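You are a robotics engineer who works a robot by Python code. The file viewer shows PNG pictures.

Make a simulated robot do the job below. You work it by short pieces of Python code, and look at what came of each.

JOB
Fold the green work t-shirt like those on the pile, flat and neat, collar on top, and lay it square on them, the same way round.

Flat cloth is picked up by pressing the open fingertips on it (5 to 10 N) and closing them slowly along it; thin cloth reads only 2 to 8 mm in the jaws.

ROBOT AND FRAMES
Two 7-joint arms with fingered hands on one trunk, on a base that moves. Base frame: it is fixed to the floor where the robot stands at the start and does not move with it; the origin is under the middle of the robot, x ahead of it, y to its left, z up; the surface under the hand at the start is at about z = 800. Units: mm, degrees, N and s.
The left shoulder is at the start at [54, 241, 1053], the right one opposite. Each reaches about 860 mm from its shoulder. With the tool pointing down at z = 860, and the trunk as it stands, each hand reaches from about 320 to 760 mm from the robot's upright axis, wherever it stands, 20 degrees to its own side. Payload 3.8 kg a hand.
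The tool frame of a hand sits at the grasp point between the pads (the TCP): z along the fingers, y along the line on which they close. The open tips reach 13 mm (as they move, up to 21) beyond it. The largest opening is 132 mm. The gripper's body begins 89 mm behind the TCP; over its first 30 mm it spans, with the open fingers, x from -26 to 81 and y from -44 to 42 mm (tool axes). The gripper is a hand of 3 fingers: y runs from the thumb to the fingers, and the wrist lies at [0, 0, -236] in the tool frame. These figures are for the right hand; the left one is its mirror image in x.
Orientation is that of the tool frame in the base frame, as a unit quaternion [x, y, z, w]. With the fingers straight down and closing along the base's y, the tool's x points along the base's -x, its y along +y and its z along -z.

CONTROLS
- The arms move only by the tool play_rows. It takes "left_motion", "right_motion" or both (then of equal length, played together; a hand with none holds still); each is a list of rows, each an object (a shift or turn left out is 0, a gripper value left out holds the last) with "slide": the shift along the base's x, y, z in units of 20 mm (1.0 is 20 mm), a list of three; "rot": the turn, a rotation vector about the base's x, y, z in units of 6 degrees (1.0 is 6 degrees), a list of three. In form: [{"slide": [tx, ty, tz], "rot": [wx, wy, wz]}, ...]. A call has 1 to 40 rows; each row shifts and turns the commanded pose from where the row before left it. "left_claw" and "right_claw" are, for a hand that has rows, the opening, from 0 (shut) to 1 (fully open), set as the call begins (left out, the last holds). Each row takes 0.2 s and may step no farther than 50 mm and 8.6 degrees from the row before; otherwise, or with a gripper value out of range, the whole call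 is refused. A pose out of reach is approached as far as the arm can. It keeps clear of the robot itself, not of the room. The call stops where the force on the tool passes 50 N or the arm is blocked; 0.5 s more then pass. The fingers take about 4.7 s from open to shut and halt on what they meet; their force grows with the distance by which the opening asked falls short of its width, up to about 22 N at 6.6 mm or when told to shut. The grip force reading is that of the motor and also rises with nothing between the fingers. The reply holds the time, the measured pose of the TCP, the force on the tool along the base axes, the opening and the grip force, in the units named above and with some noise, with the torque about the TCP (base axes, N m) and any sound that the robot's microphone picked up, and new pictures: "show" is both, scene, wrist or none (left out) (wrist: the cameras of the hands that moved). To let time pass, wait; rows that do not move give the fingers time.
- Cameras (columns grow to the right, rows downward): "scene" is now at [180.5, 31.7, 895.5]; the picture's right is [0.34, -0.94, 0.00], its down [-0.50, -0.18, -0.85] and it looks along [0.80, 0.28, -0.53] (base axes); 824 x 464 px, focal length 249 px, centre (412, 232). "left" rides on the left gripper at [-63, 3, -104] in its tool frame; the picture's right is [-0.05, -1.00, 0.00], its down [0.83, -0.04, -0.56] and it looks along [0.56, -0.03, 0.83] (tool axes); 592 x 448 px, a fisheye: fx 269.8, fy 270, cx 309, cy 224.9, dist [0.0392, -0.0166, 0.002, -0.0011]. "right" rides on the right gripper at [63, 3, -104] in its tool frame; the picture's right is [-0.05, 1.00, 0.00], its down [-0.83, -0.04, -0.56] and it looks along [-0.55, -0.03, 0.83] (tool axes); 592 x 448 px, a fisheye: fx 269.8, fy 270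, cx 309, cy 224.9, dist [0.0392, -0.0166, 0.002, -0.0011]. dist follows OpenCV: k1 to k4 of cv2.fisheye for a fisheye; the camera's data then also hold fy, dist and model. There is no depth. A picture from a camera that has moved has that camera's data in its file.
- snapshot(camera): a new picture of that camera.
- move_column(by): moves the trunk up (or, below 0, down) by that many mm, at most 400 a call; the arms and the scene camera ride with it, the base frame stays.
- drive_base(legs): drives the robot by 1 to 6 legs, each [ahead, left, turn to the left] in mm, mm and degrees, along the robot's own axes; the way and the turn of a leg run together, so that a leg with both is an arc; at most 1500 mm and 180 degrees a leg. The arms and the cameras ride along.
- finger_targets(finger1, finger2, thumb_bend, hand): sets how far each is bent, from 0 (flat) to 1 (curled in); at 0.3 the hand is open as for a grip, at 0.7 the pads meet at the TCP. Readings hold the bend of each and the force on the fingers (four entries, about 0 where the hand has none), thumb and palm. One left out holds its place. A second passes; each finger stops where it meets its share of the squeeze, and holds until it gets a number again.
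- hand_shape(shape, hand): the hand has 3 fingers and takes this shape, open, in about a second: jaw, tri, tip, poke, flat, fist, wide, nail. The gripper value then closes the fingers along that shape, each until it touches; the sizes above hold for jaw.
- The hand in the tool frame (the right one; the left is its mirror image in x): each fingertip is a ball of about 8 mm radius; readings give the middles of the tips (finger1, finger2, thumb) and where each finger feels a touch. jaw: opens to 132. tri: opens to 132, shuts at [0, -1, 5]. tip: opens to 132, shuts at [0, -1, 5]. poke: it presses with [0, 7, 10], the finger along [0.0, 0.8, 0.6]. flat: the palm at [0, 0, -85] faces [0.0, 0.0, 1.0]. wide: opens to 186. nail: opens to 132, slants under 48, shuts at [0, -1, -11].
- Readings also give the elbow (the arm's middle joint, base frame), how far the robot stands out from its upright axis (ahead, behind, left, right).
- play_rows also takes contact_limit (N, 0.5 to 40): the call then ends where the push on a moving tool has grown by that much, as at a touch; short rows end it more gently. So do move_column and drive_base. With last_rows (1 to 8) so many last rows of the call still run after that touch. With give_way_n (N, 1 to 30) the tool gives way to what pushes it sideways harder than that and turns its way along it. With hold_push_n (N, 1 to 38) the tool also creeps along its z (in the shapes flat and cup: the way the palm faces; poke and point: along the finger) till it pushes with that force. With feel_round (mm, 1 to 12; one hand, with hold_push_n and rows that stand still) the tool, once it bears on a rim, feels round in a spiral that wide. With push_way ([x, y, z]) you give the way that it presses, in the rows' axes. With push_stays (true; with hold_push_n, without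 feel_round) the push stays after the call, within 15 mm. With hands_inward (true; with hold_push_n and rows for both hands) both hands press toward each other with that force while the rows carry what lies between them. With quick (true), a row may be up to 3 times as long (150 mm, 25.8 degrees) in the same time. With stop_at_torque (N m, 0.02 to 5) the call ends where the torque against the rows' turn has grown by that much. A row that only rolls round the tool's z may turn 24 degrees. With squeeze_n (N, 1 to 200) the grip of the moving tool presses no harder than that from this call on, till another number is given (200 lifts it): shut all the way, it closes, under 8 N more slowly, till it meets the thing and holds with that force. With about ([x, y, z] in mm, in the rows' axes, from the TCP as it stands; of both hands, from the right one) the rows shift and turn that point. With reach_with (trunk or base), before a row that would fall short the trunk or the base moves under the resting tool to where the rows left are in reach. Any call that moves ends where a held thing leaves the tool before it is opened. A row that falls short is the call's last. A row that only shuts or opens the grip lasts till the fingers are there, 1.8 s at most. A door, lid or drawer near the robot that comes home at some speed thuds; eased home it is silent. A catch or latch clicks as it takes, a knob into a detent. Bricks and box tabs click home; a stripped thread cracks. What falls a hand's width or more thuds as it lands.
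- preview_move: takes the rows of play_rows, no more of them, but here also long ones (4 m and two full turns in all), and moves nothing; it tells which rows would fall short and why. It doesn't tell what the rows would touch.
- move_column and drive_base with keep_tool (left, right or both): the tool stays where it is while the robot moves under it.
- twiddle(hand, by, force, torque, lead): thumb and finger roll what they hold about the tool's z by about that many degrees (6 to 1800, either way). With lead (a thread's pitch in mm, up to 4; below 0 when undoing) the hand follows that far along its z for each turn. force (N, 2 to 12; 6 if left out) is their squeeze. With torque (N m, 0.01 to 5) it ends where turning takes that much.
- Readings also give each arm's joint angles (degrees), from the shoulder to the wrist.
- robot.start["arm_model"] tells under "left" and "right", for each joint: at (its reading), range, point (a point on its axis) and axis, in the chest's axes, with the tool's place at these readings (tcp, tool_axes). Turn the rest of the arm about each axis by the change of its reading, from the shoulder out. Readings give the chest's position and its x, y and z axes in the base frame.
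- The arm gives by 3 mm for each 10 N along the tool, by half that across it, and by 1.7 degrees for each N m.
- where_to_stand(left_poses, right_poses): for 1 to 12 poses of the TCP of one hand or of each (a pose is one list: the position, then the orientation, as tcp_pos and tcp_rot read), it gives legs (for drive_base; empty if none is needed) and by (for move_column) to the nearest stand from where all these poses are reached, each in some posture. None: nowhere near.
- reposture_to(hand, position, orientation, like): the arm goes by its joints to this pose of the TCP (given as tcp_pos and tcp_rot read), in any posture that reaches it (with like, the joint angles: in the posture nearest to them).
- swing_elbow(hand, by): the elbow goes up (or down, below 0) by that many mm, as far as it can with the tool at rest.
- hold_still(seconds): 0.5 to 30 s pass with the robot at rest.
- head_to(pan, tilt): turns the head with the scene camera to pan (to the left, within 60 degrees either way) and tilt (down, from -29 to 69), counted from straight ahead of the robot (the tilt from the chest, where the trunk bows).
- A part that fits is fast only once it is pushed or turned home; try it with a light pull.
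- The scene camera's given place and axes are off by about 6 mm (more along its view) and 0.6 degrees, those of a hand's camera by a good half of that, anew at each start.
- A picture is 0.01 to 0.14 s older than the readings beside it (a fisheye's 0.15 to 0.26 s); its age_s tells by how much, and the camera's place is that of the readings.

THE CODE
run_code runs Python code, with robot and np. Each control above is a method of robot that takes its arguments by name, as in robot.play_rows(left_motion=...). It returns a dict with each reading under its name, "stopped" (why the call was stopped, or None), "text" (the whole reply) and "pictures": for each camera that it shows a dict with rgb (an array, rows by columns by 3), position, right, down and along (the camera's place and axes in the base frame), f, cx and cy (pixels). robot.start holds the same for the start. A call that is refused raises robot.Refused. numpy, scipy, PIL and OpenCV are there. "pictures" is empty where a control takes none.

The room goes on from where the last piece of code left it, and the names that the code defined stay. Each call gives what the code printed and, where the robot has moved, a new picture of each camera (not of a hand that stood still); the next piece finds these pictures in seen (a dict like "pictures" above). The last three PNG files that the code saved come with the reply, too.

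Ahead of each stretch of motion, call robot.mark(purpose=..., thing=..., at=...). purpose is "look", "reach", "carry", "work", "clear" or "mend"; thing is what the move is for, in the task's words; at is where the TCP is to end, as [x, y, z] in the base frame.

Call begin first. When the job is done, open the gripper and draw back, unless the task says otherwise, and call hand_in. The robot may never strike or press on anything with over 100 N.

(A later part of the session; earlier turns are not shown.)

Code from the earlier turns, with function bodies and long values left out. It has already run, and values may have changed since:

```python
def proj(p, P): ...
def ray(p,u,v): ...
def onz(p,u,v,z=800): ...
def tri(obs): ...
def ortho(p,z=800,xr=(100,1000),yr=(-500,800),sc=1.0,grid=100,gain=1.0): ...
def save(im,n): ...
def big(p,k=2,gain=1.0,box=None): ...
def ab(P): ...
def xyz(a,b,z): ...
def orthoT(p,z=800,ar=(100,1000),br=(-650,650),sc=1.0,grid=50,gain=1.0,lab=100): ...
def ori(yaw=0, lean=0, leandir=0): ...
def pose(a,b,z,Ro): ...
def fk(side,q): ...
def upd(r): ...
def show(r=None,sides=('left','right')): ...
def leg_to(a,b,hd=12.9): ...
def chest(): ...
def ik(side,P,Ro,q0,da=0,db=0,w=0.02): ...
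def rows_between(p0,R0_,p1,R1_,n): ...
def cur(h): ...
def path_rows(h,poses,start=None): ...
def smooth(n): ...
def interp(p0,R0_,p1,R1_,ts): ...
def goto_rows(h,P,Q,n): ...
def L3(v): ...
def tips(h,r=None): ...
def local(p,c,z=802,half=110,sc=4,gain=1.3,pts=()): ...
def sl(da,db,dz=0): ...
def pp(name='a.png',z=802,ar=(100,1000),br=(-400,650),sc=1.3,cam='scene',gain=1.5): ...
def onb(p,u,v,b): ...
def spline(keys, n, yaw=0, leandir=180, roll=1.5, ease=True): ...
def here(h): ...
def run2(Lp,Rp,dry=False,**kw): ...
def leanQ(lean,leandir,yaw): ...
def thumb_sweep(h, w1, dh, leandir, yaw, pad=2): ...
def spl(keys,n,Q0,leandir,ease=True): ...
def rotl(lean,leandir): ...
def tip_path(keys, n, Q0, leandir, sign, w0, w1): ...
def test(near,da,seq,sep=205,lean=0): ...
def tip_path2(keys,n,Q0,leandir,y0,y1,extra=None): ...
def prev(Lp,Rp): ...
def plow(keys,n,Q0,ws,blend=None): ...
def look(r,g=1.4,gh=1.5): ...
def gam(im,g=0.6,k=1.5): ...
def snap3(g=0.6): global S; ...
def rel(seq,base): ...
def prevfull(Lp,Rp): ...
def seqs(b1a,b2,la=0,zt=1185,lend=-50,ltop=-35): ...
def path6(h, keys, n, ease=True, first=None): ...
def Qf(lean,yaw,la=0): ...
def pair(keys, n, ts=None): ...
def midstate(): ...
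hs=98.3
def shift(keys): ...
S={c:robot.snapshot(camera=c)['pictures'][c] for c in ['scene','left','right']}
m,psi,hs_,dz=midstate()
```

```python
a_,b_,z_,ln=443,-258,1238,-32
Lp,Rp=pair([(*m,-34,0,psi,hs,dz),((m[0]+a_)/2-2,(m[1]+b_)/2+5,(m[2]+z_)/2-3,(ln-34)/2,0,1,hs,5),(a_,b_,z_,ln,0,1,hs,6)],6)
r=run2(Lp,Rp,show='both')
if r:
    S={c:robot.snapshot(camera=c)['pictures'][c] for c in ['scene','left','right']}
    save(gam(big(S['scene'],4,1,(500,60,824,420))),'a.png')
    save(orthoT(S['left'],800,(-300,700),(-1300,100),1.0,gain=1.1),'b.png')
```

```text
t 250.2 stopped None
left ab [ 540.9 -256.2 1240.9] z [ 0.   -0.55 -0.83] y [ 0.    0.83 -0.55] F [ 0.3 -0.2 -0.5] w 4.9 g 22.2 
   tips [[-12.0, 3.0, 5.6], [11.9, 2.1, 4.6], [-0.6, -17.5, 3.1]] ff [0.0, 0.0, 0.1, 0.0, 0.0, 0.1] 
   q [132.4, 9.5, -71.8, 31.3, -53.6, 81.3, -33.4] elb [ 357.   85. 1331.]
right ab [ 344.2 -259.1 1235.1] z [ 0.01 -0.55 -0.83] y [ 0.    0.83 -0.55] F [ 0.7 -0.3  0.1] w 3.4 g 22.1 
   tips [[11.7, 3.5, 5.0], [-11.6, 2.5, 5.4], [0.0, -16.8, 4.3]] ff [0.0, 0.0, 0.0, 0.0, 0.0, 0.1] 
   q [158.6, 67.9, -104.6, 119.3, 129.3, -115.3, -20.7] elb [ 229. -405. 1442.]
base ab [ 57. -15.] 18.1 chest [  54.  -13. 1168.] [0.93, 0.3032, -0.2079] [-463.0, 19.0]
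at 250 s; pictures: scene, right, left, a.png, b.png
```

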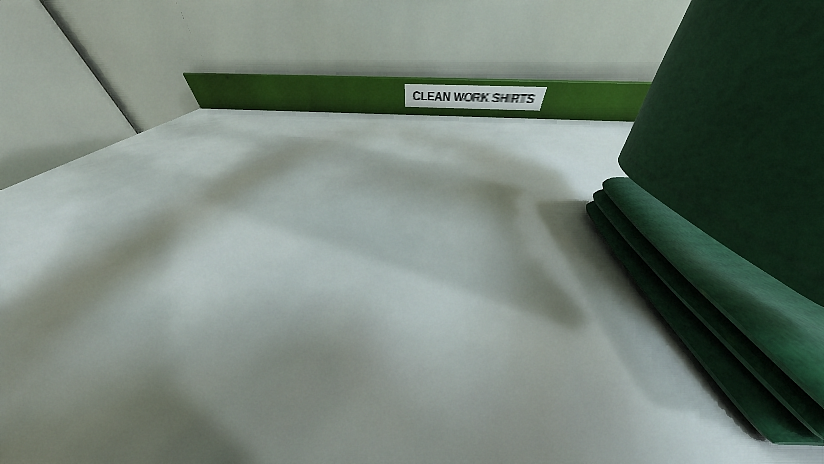

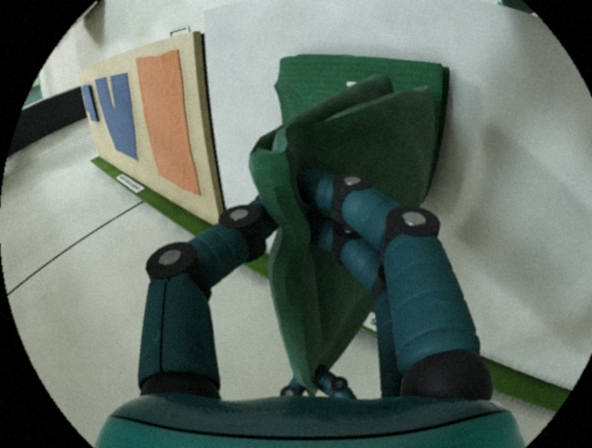

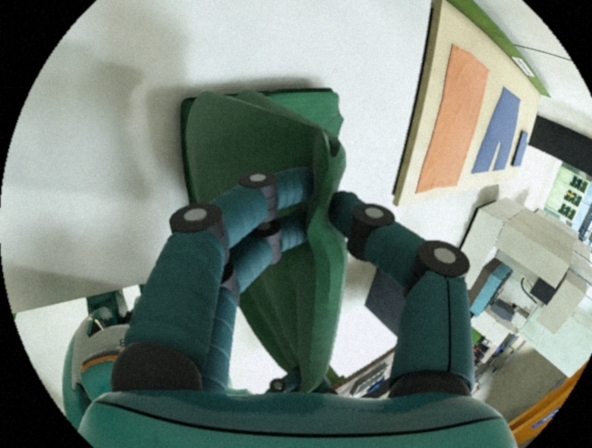

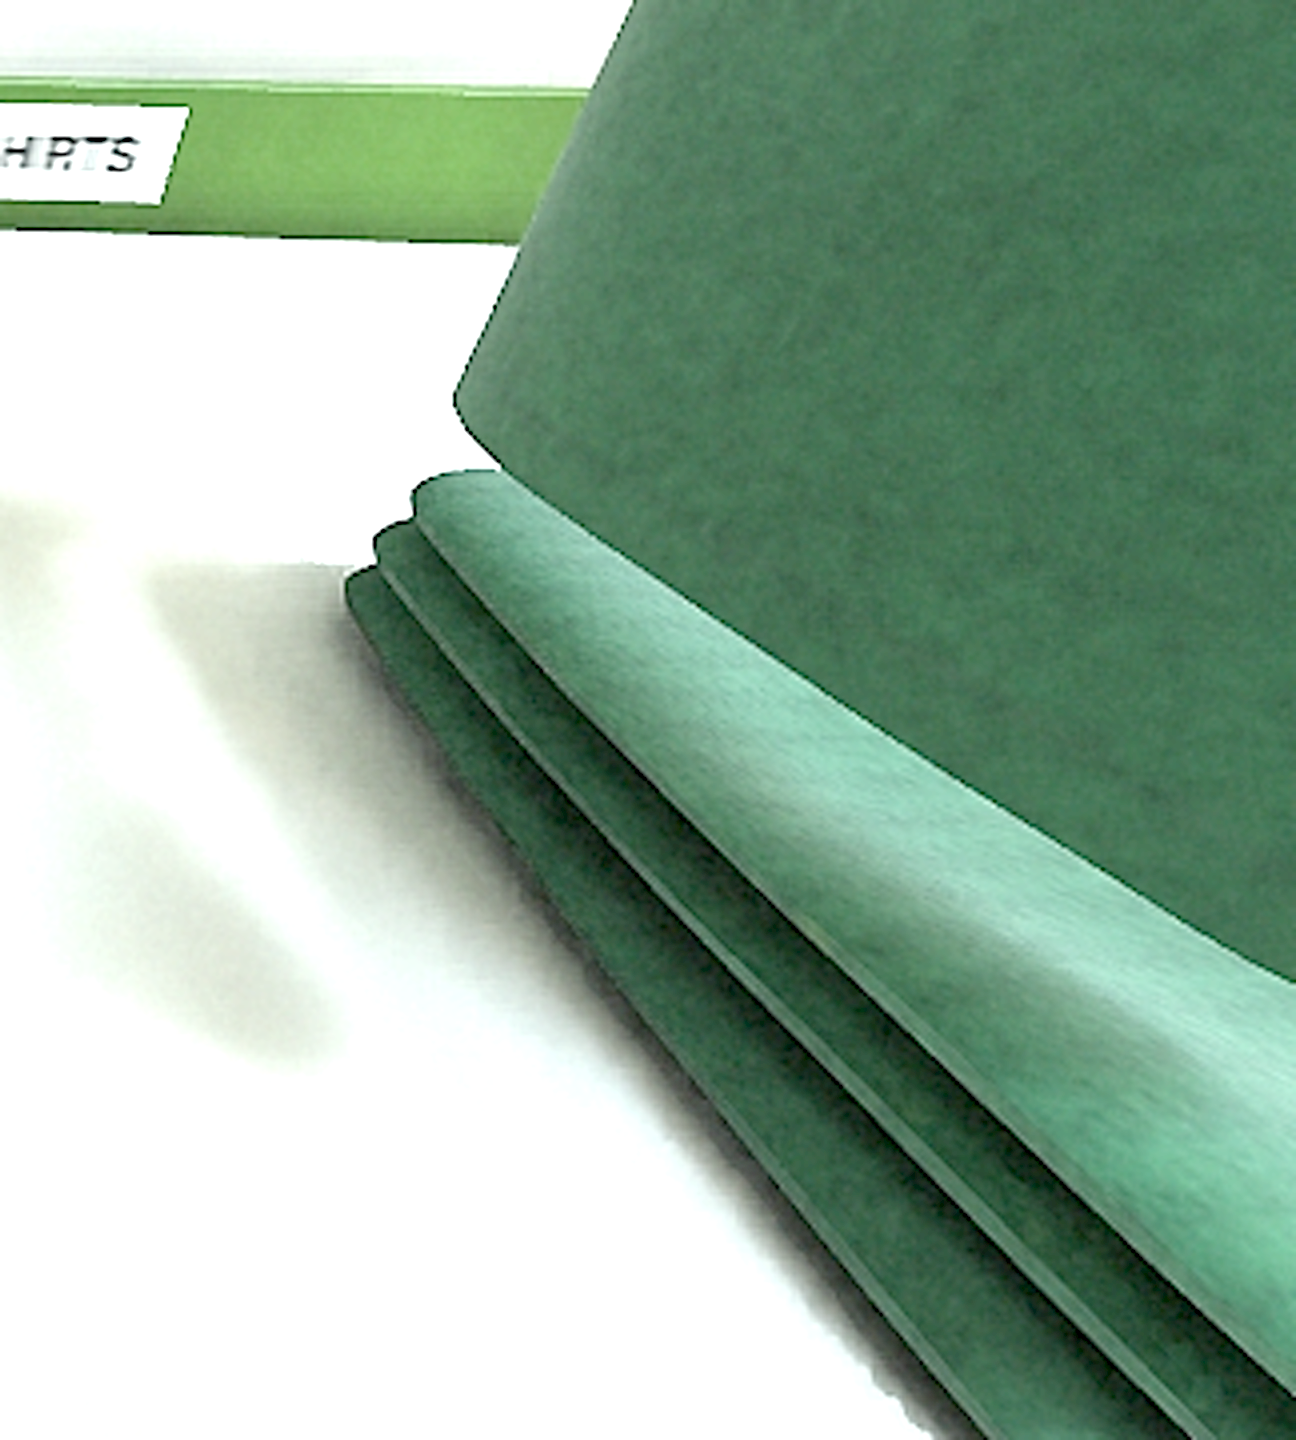

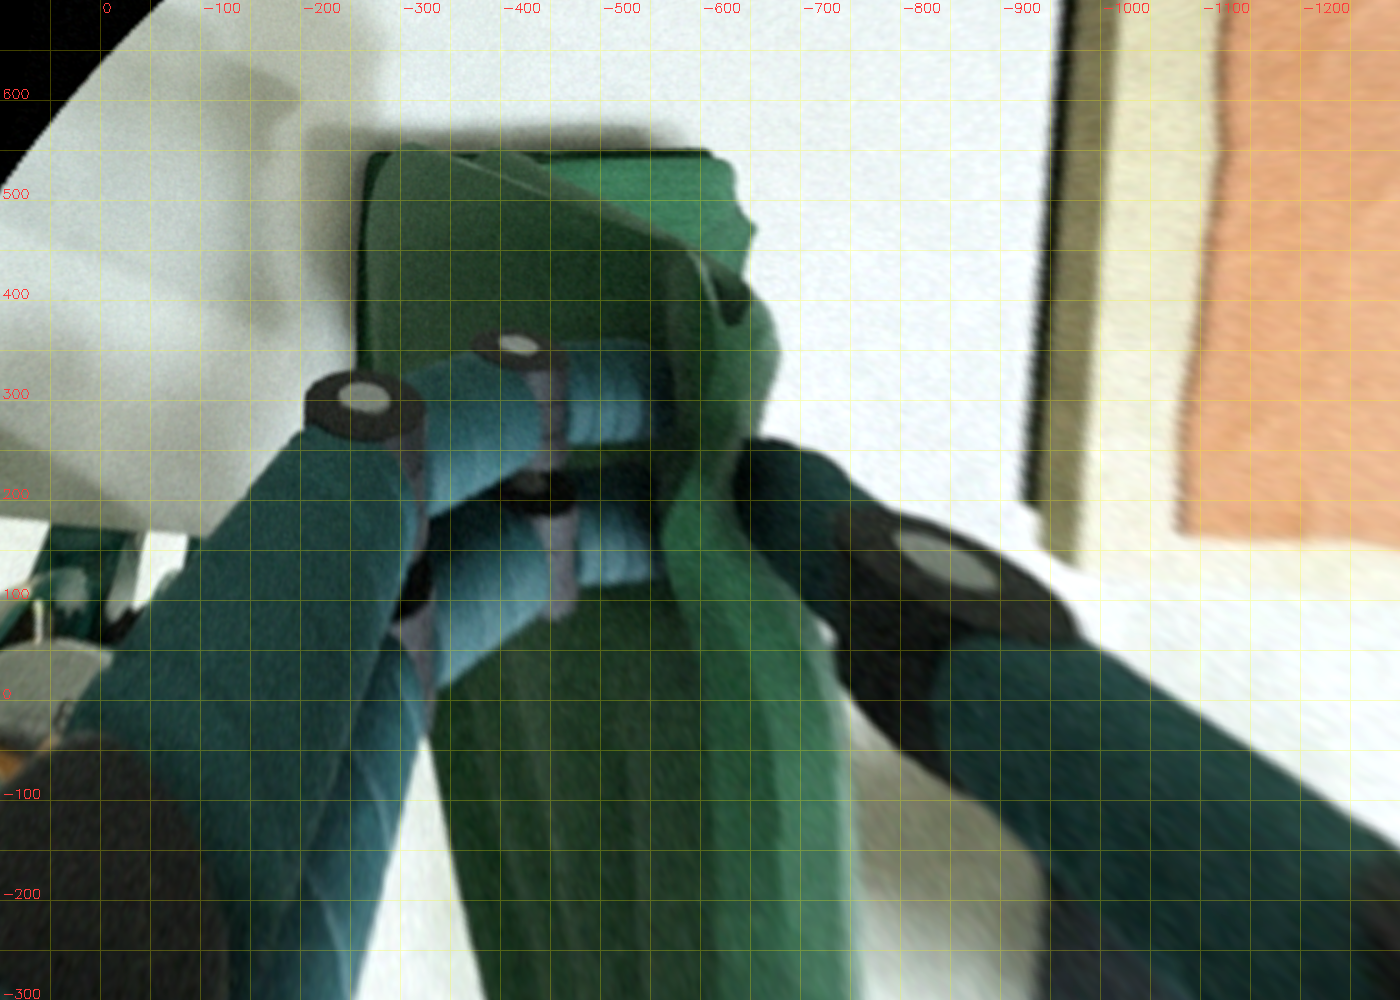

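```python
leg=leg_to(57-34,-15-340,18.4); print(leg)
r=upd(robot.drive_base(legs=[leg])); show()
snap3()
```

```text
[-33.04042812126523, -339.9438430004744, 0.29999999999999716]
t 255.4 stopped None
left ab [ 509.  -596.  1241.3] z [ 0.01 -0.55 -0.83] y [-0.    0.83 -0.55] F [-0.2  0.1 -0.8] w 4.9 g 22.2 
   tips [[-12.0, 3.0, 5.6], [11.9, 2.1, 4.6], [-0.6, -17.5, 3.1]] ff [0.0, 0.1, 0.1, 0.1, 0.0, 0.1] 
   q [132.4, 9.6, -71.8, 31.4, -53.6, 81.3, -33.3] elb [ 324. -256. 1331.]
right ab [ 312.7 -600.2 1235.8] z [ 0.01 -0.55 -0.83] y [-0.    0.83 -0.55] F [ 0.6 -0.6  0.4] w 3.4 g 21.8 
   tips [[11.7, 3.5, 5.0], [-11.6, 2.5, 5.4], [0.0, -16.8, 4.3]] ff [0.1, 0.1, 0.0, 0.0, 0.0, 0.1] 
   q [158.6, 67.9, -104.6, 119.2, 129.2, -115.4, -20.7] elb [ 198. -747. 1442.]
base ab [  21. -354.] 18.5 chest [  21. -356. 1168.] [0.9286, 0.3074, -0.2077] [-463.0, 18.0]
at 256 s; pictures: scene, right, left, a.png, b.png
```

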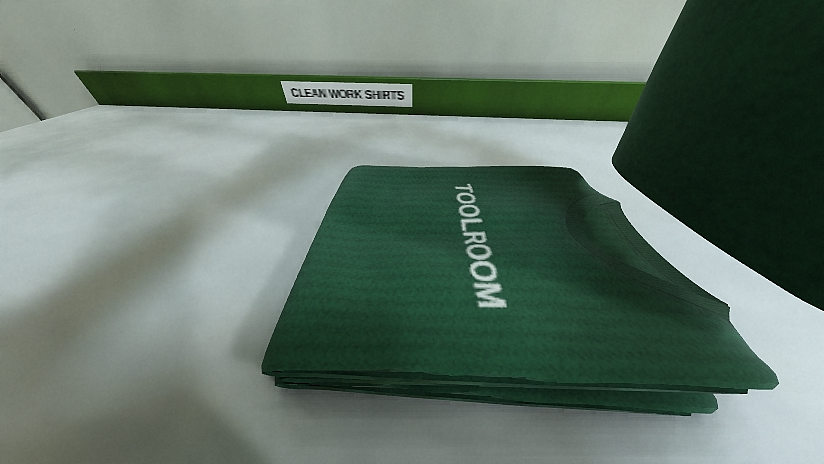

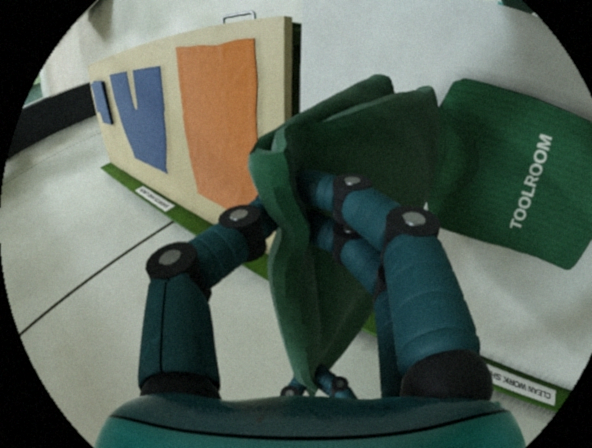

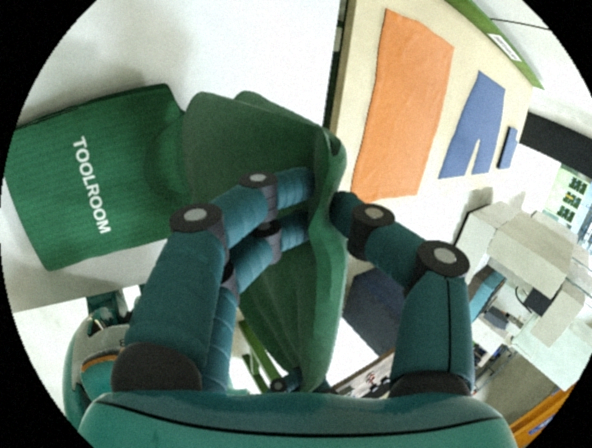

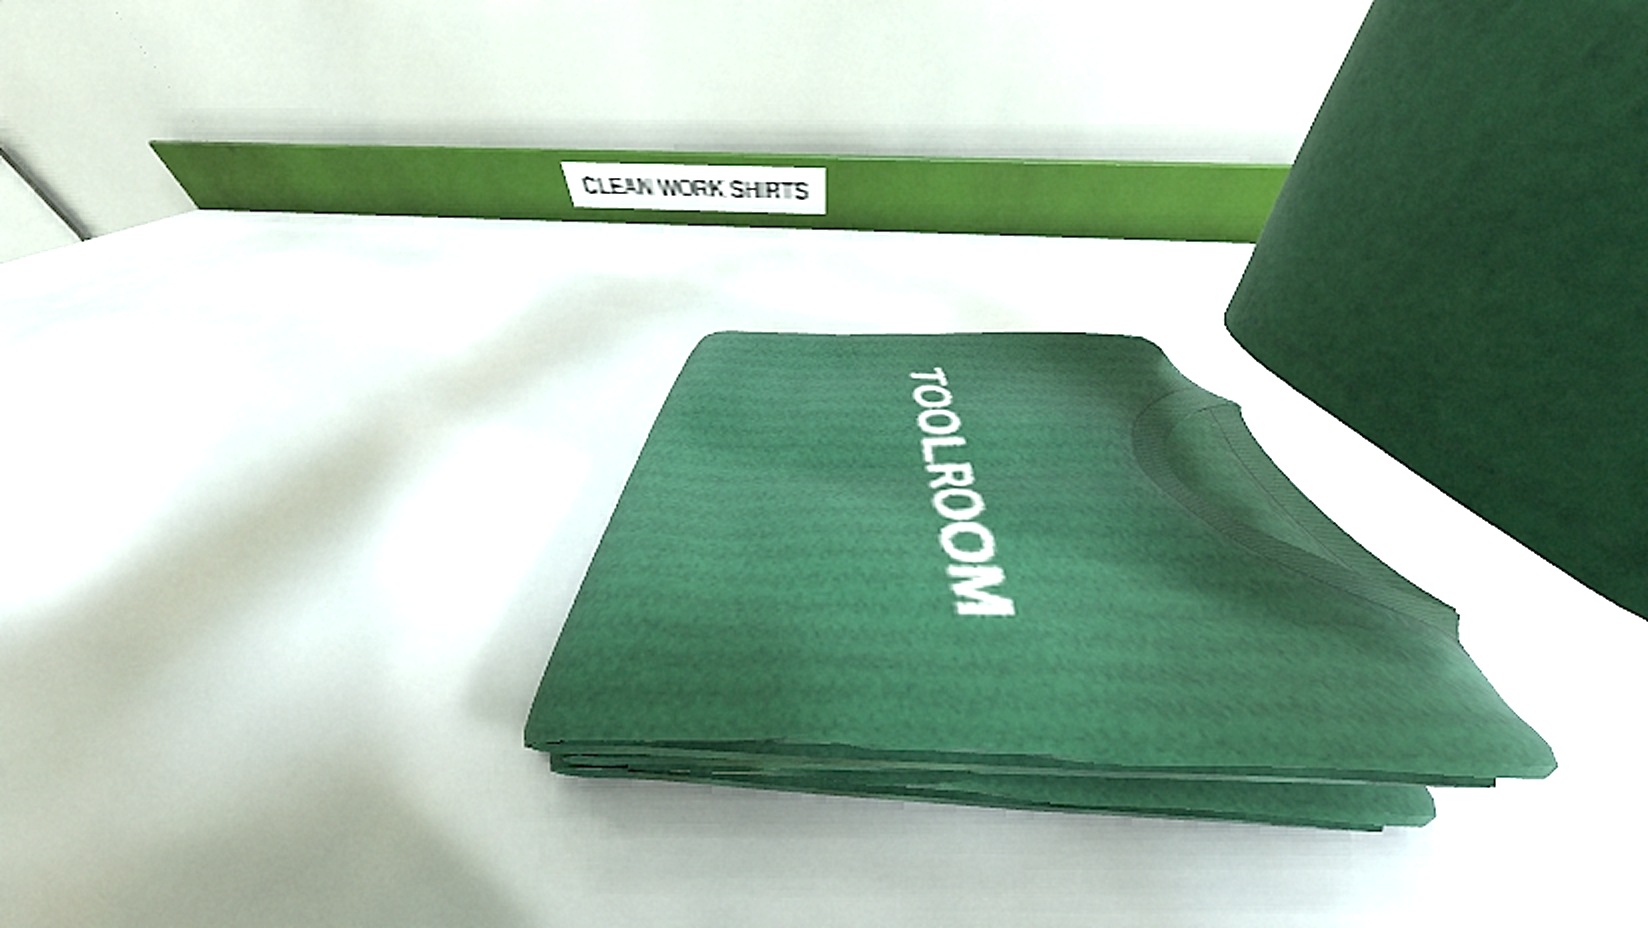

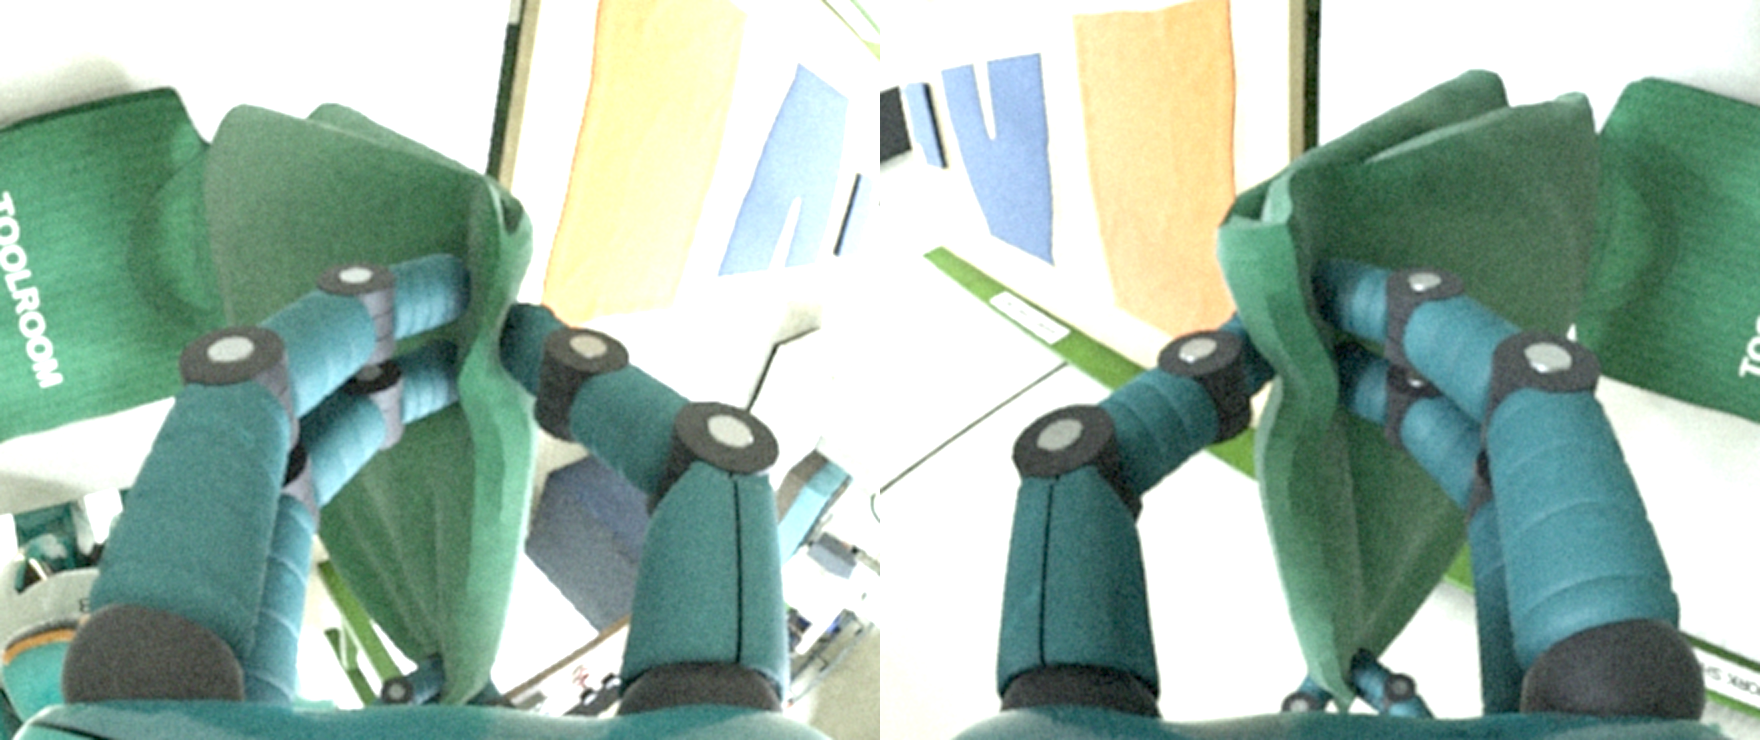

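```python
S={c:robot.snapshot(camera=c)['pictures'][c] for c in ['scene','left','right']}
PILE=dict(S)
save(np.hstack([gam(orthoT(S[c],z,(220,600),(-660,-200),1.7,grid=20,gain=1,lab=40),0.8,1.2) for c,z in [('left',855),('right',850)]]),'b.png')
save(gam(orthoT(S['scene'],852,(220,600),(-660,-200),2.5,grid=20,gain=1,lab=40),0.8,1.2),'a.png')
for nm,obs in [('far hem',[('scene',613,160),('left',197,93)]),
   ('T',[('scene',470,185),('left',84,138),('right',521,229)]),('M',[('scene',506,307),('left',110,232),('right',540,135)]),
   ('near fold',[('scene',263,372),('left',48,269)]),('far fold',[('scene',355,167),('right',572,268)]),('near collar',[('scene',777,383),('right',459,80)]),('far collar',[('scene',575,170),('left',167,86)])]:
    X,res=tri([(S[c],u,v) for c,u,v in obs]); print(nm,ab(X).round(1),np.round(res,1))
```

```text
far hem [ 529.8 -626.1  869.3] [0.1 0.1]
T [ 489.6 -424.9  856.6] [ 4.6  8.7 12.5]
M [ 318.9 -428.9  855.2] [2.2 2.4 2.5]
near fold [ 275.8 -265.3  847.4] [3.6 3.6]
far fold [ 530.5 -278.1  859.3] [0.7 0.7]
near collar [ 266.2 -572.7  855.6] [1.1 1.1]
far collar [ 543.5 -585.   848.4] [5.2 5.2]
at 257 s; pictures: b.png, a.png
```

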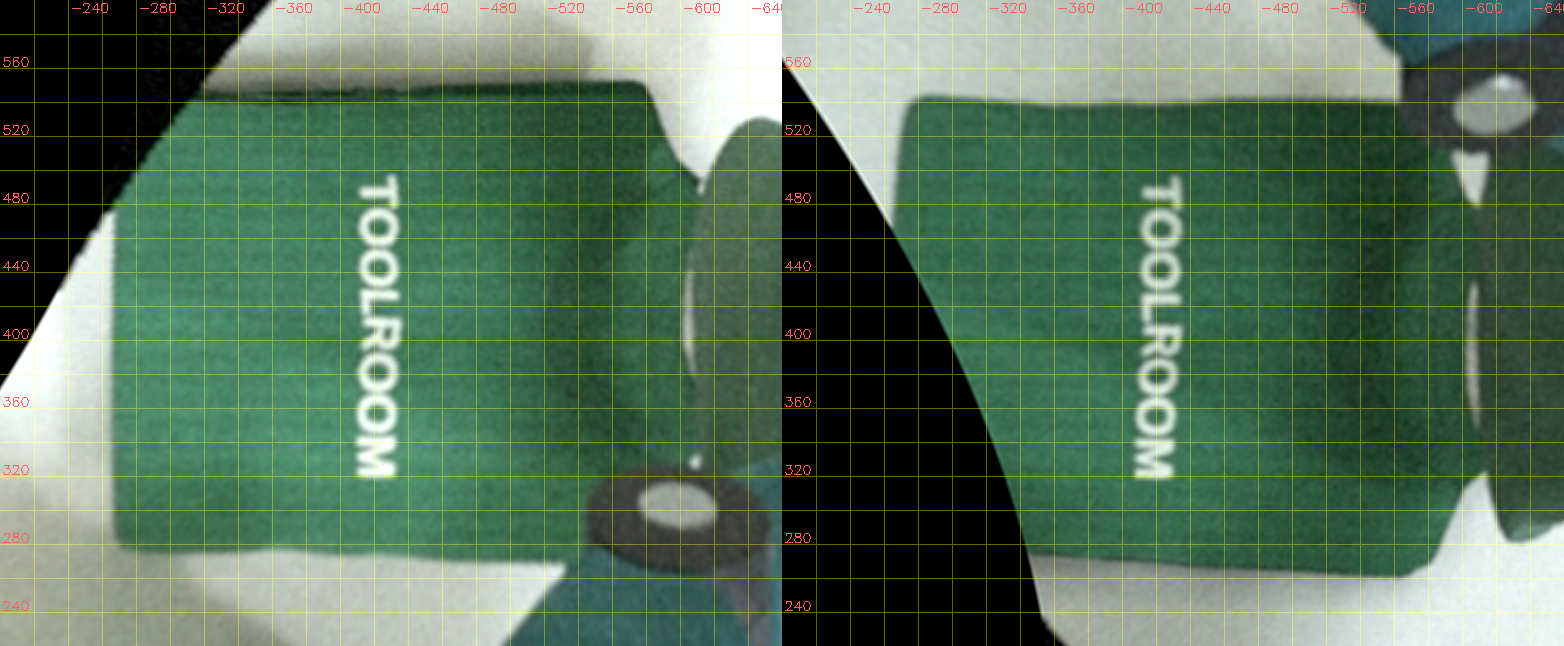

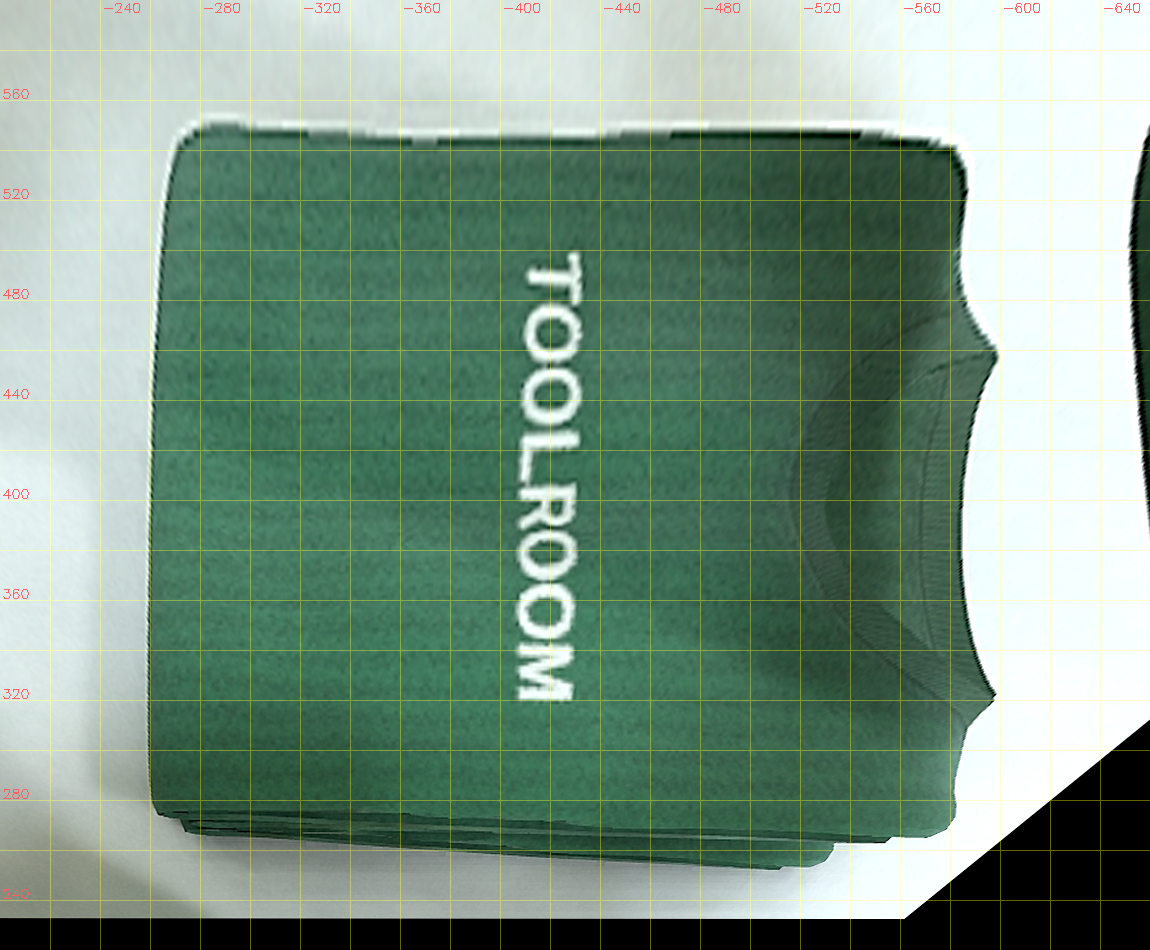

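```python
m,psi,hs_,dz=midstate(); print(m,psi,hs_,dz)
keys=[(*m,-32,0,psi,hs,dz),(410,-570,1190,-33,-0.2,1,hs,6),(409,-495,1146,-35,-0.4,0.8,hs,6),(408,-430,1093,-37,-0.5,0.6,hs,6),(408,-372,1040,-39,-0.6,0.4,hs,5),(408,-320,988,-41,-0.7,0.2,hs,5)]
Lp,Rp=pair(keys,22)
print(prevfull(Lp,Rp))
for ln,bb in [(-50,-240),(-45,-240),(-45,-225),(-40,-225)]:
    L2,R2=pair([keys[-1],(408,-275,935,(ln-41)/2,-0.7,0,hs,5),(408,bb,880,ln,-0.7,0,hs,5)],8)
    print(ln,bb,prevfull(Lp+L2,Rp+R2)[:160])
```

```text
[ 410.86017331 -598.11567693 1238.55      ] 1.2165182886516104 98.14634481222416 5.5
every row is in reach
-50 -240 right hand would fall short: row 29, 30 (row 29: joint 2, 6 at its end (1 is at the shoulder); short by 8.0 mm and 1.0 degrees; no clear posture reaches the las
-45 -240 every row is in reach
-45 -225 right hand would fall short: row 30 (row 30: joint 2, 6 at its end (1 is at the shoulder); short by 14.0 mm and 1.0 degrees; the last pose is in reach with the 
-40 -225 every row is in reach
at 257 s; pictures: scene
```

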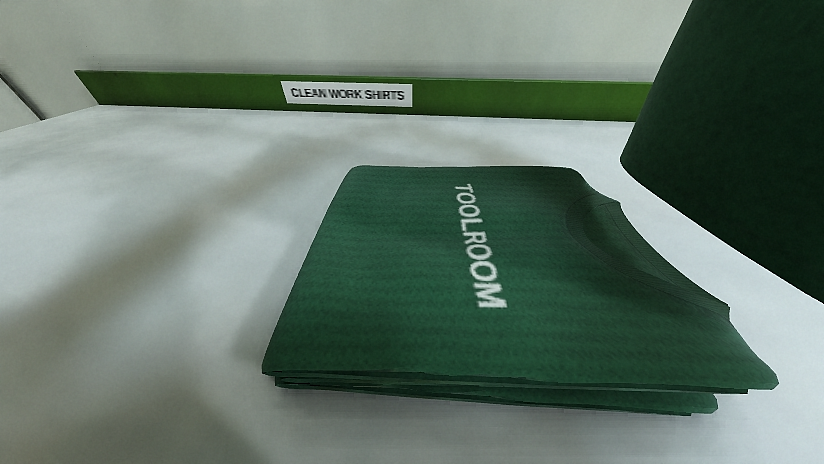

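```python
robot.mark(purpose="carry",thing="green t-shirt, folded: lay it on the pile",at=L3(xyz(310,-255,878)))
r=run2(Lp,Rp,show='both')
if r:
    snap3()
    save(gam(orthoT(S['scene'],862,(220,600),(-660,-200),2.5,grid=20,gain=1,lab=40),0.8,1.2),'c.png')
```

```text
t 262.1 stopped None
left ab [ 506.3 -320.7  990. ] z [-0.   -0.68 -0.74] y [ 0.01  0.74 -0.68] F [ 0.3 -0.2  0.3] w 4.9 g 21.7 
   tips [[-12.0, 3.0, 5.6], [11.9, 2.1, 4.6], [-0.6, -17.5, 3.1]] ff [0.0, 0.0, 0.0, 0.1, 0.0, 0.0] 
   q [89.0, 61.3, -73.7, 99.8, -60.4, 50.6, -44.1] elb [ 324.   73. 1190.]
right ab [ 309.7 -321.4  984.7] z [-0.   -0.67 -0.74] y [ 0.01  0.74 -0.67] F [ 0.7 -0.2  0.6] w 3.4 g 21.8 
   tips [[11.9, 3.3, 3.8], [-11.6, 2.5, 5.4], [0.0, -16.8, 4.3]] ff [0.0, 0.0, 0.0, 0.1, 0.1, 0.1] 
   q [138.6, 0.8, -107.1, 85.4, 131.7, -95.0, 2.4] elb [ 298. -411. 1325.]
base ab [  21. -354.] 18.5 chest [  20. -356. 1169.] [0.9291, 0.3077, -0.205] [-463.0, 18.0]
at 262 s; pictures: scene, right, left, a.png, b.png, c.png
```

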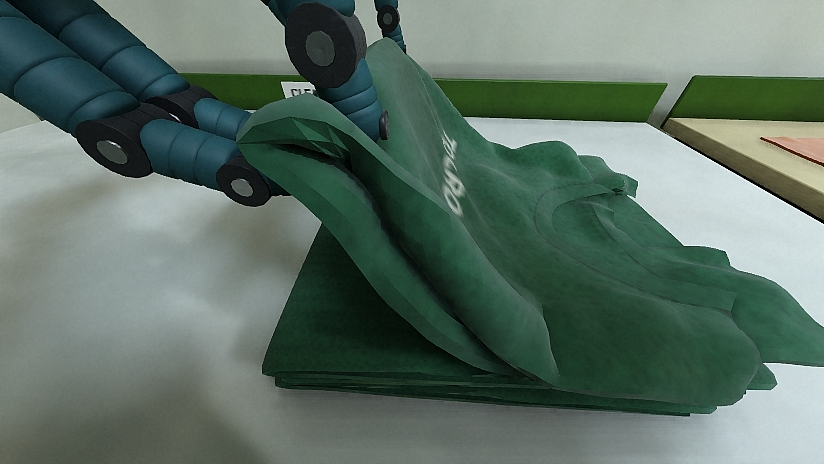

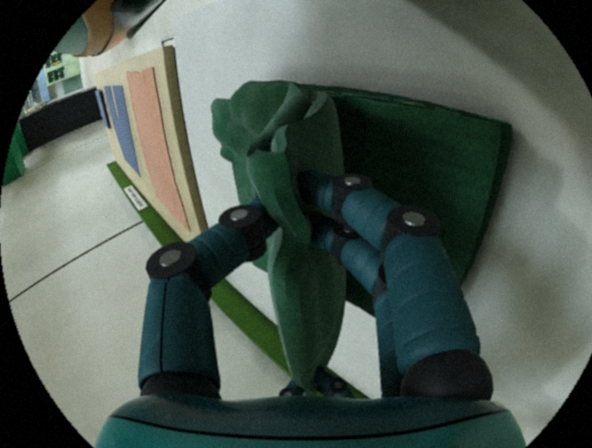

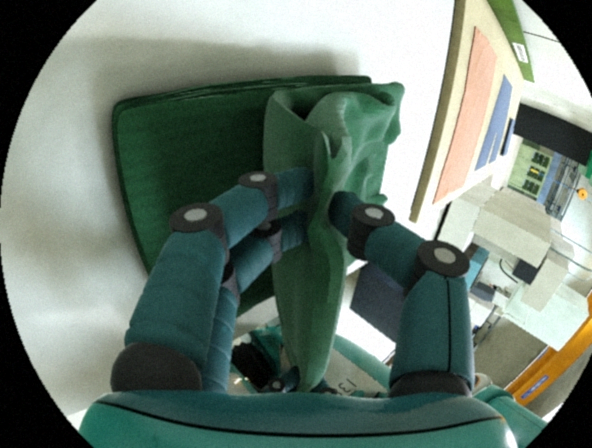

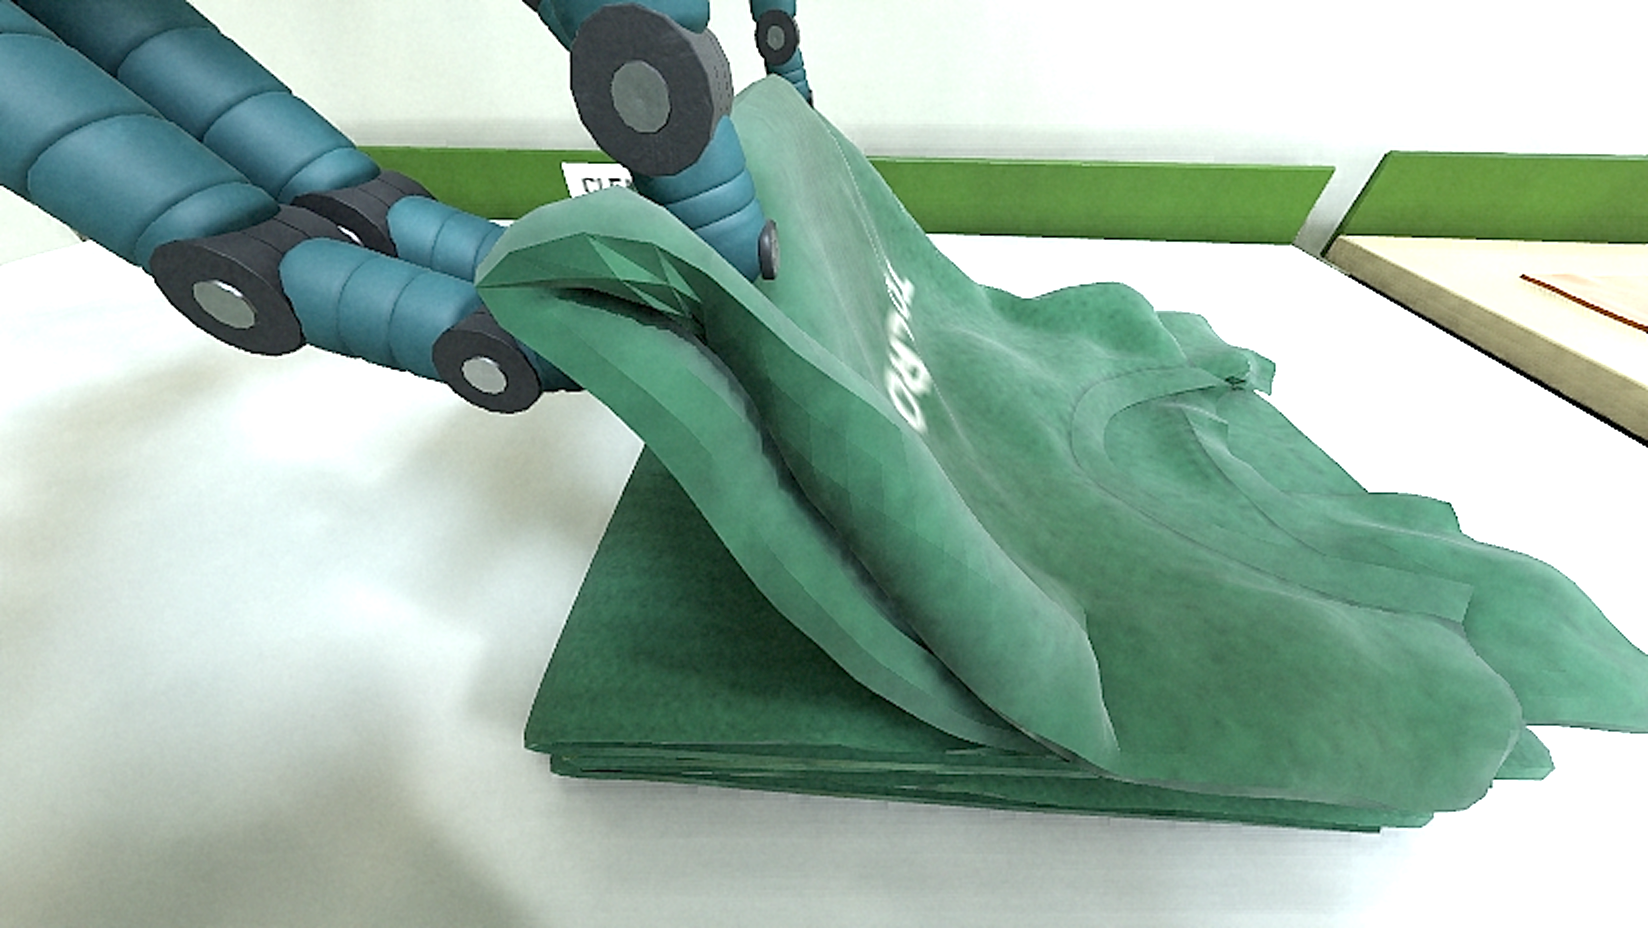

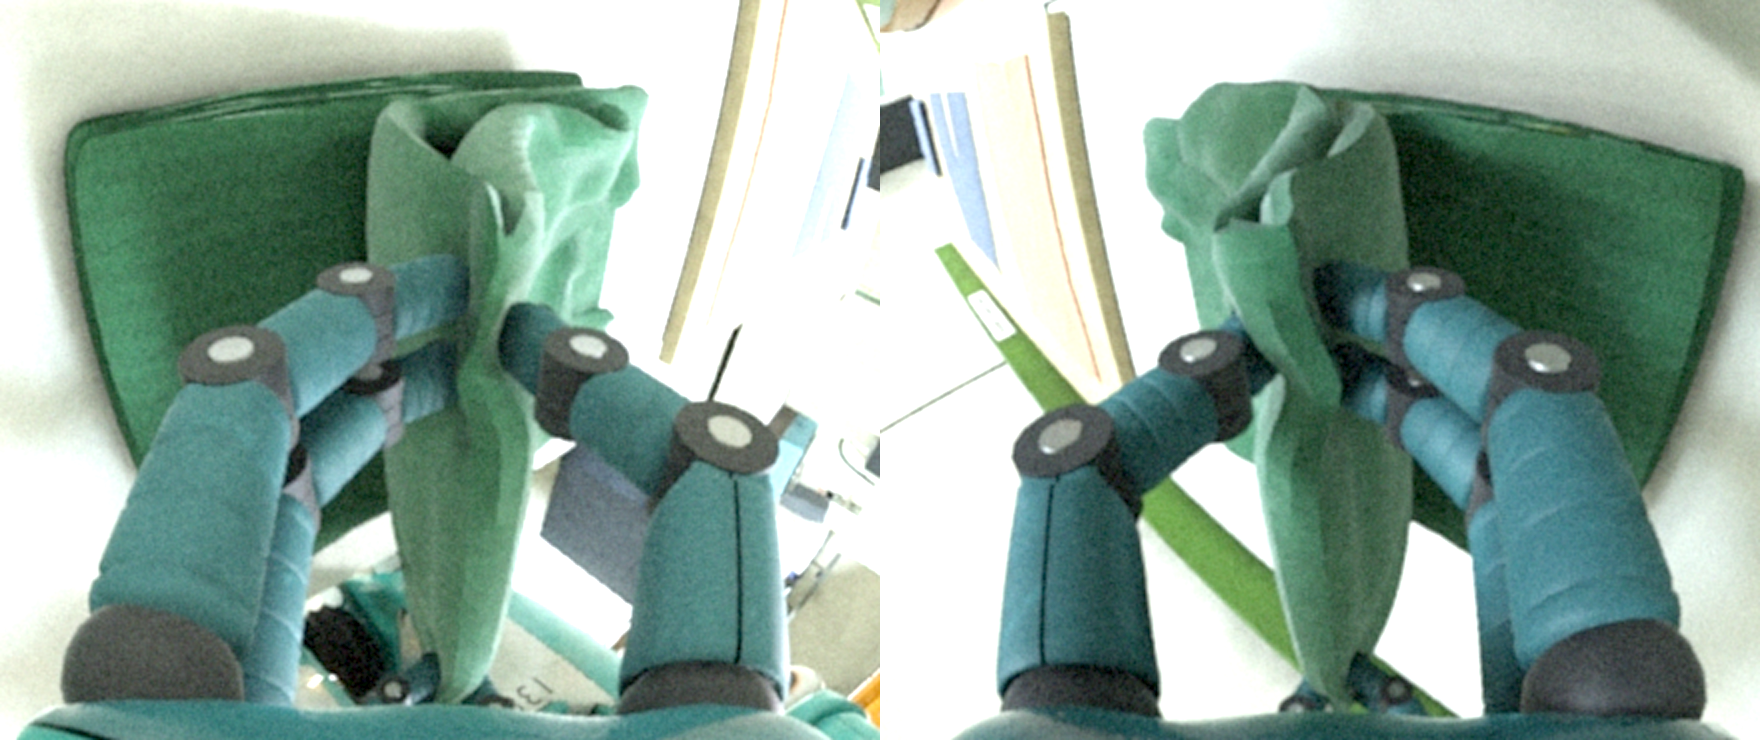

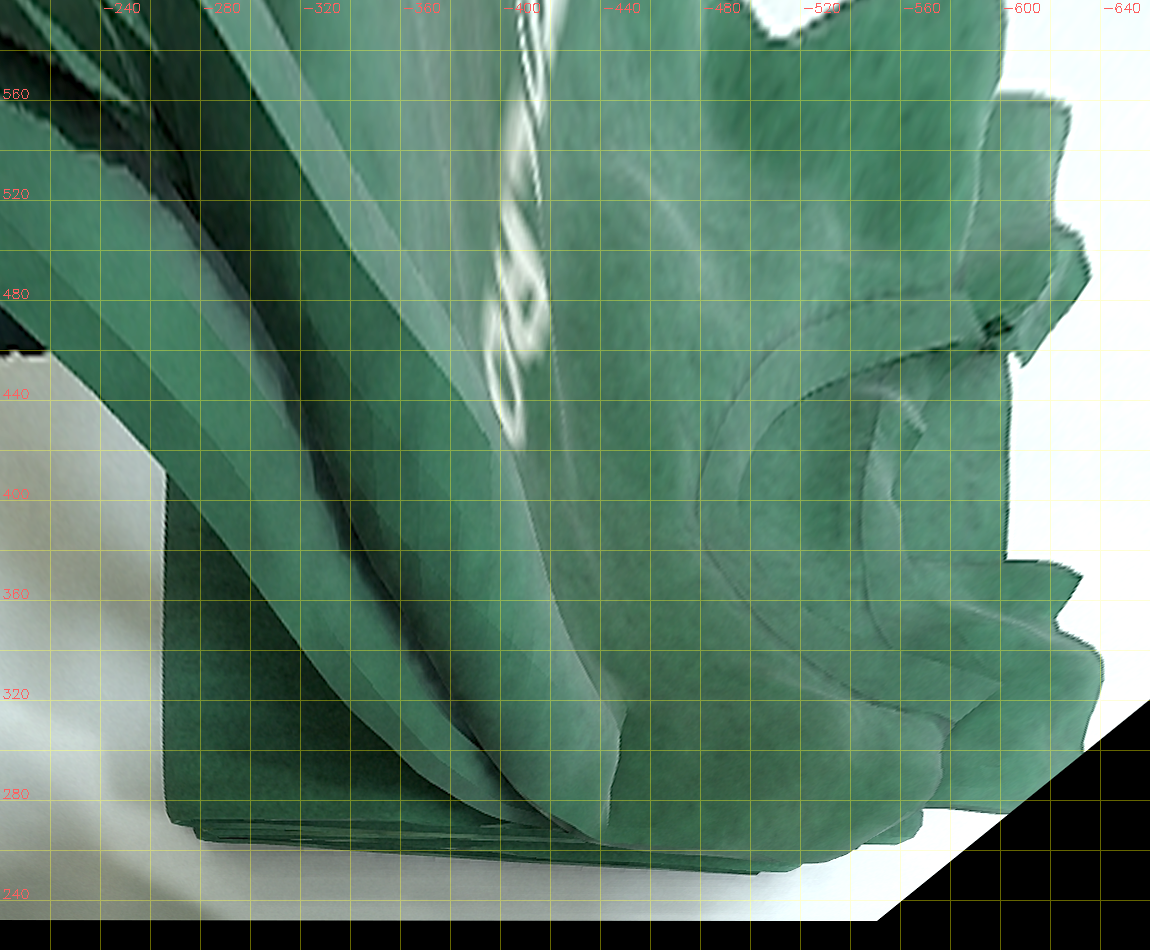

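```python
S={c:robot.snapshot(camera=c)['pictures'][c] for c in ['scene','left','right']}
save(gam(big(S['scene'],5,1,(500,120,824,420)),0.7,1.4),'a.png')
save(np.hstack([gam(big(S['left'],6,1,(290,60,420,230)),0.7,1.3),gam(big(S['right'],6,1,(195,65,325,235)),0.7,1.5)]),'b.png')
```

```text
at 263 s; pictures: a.png, b.png
```

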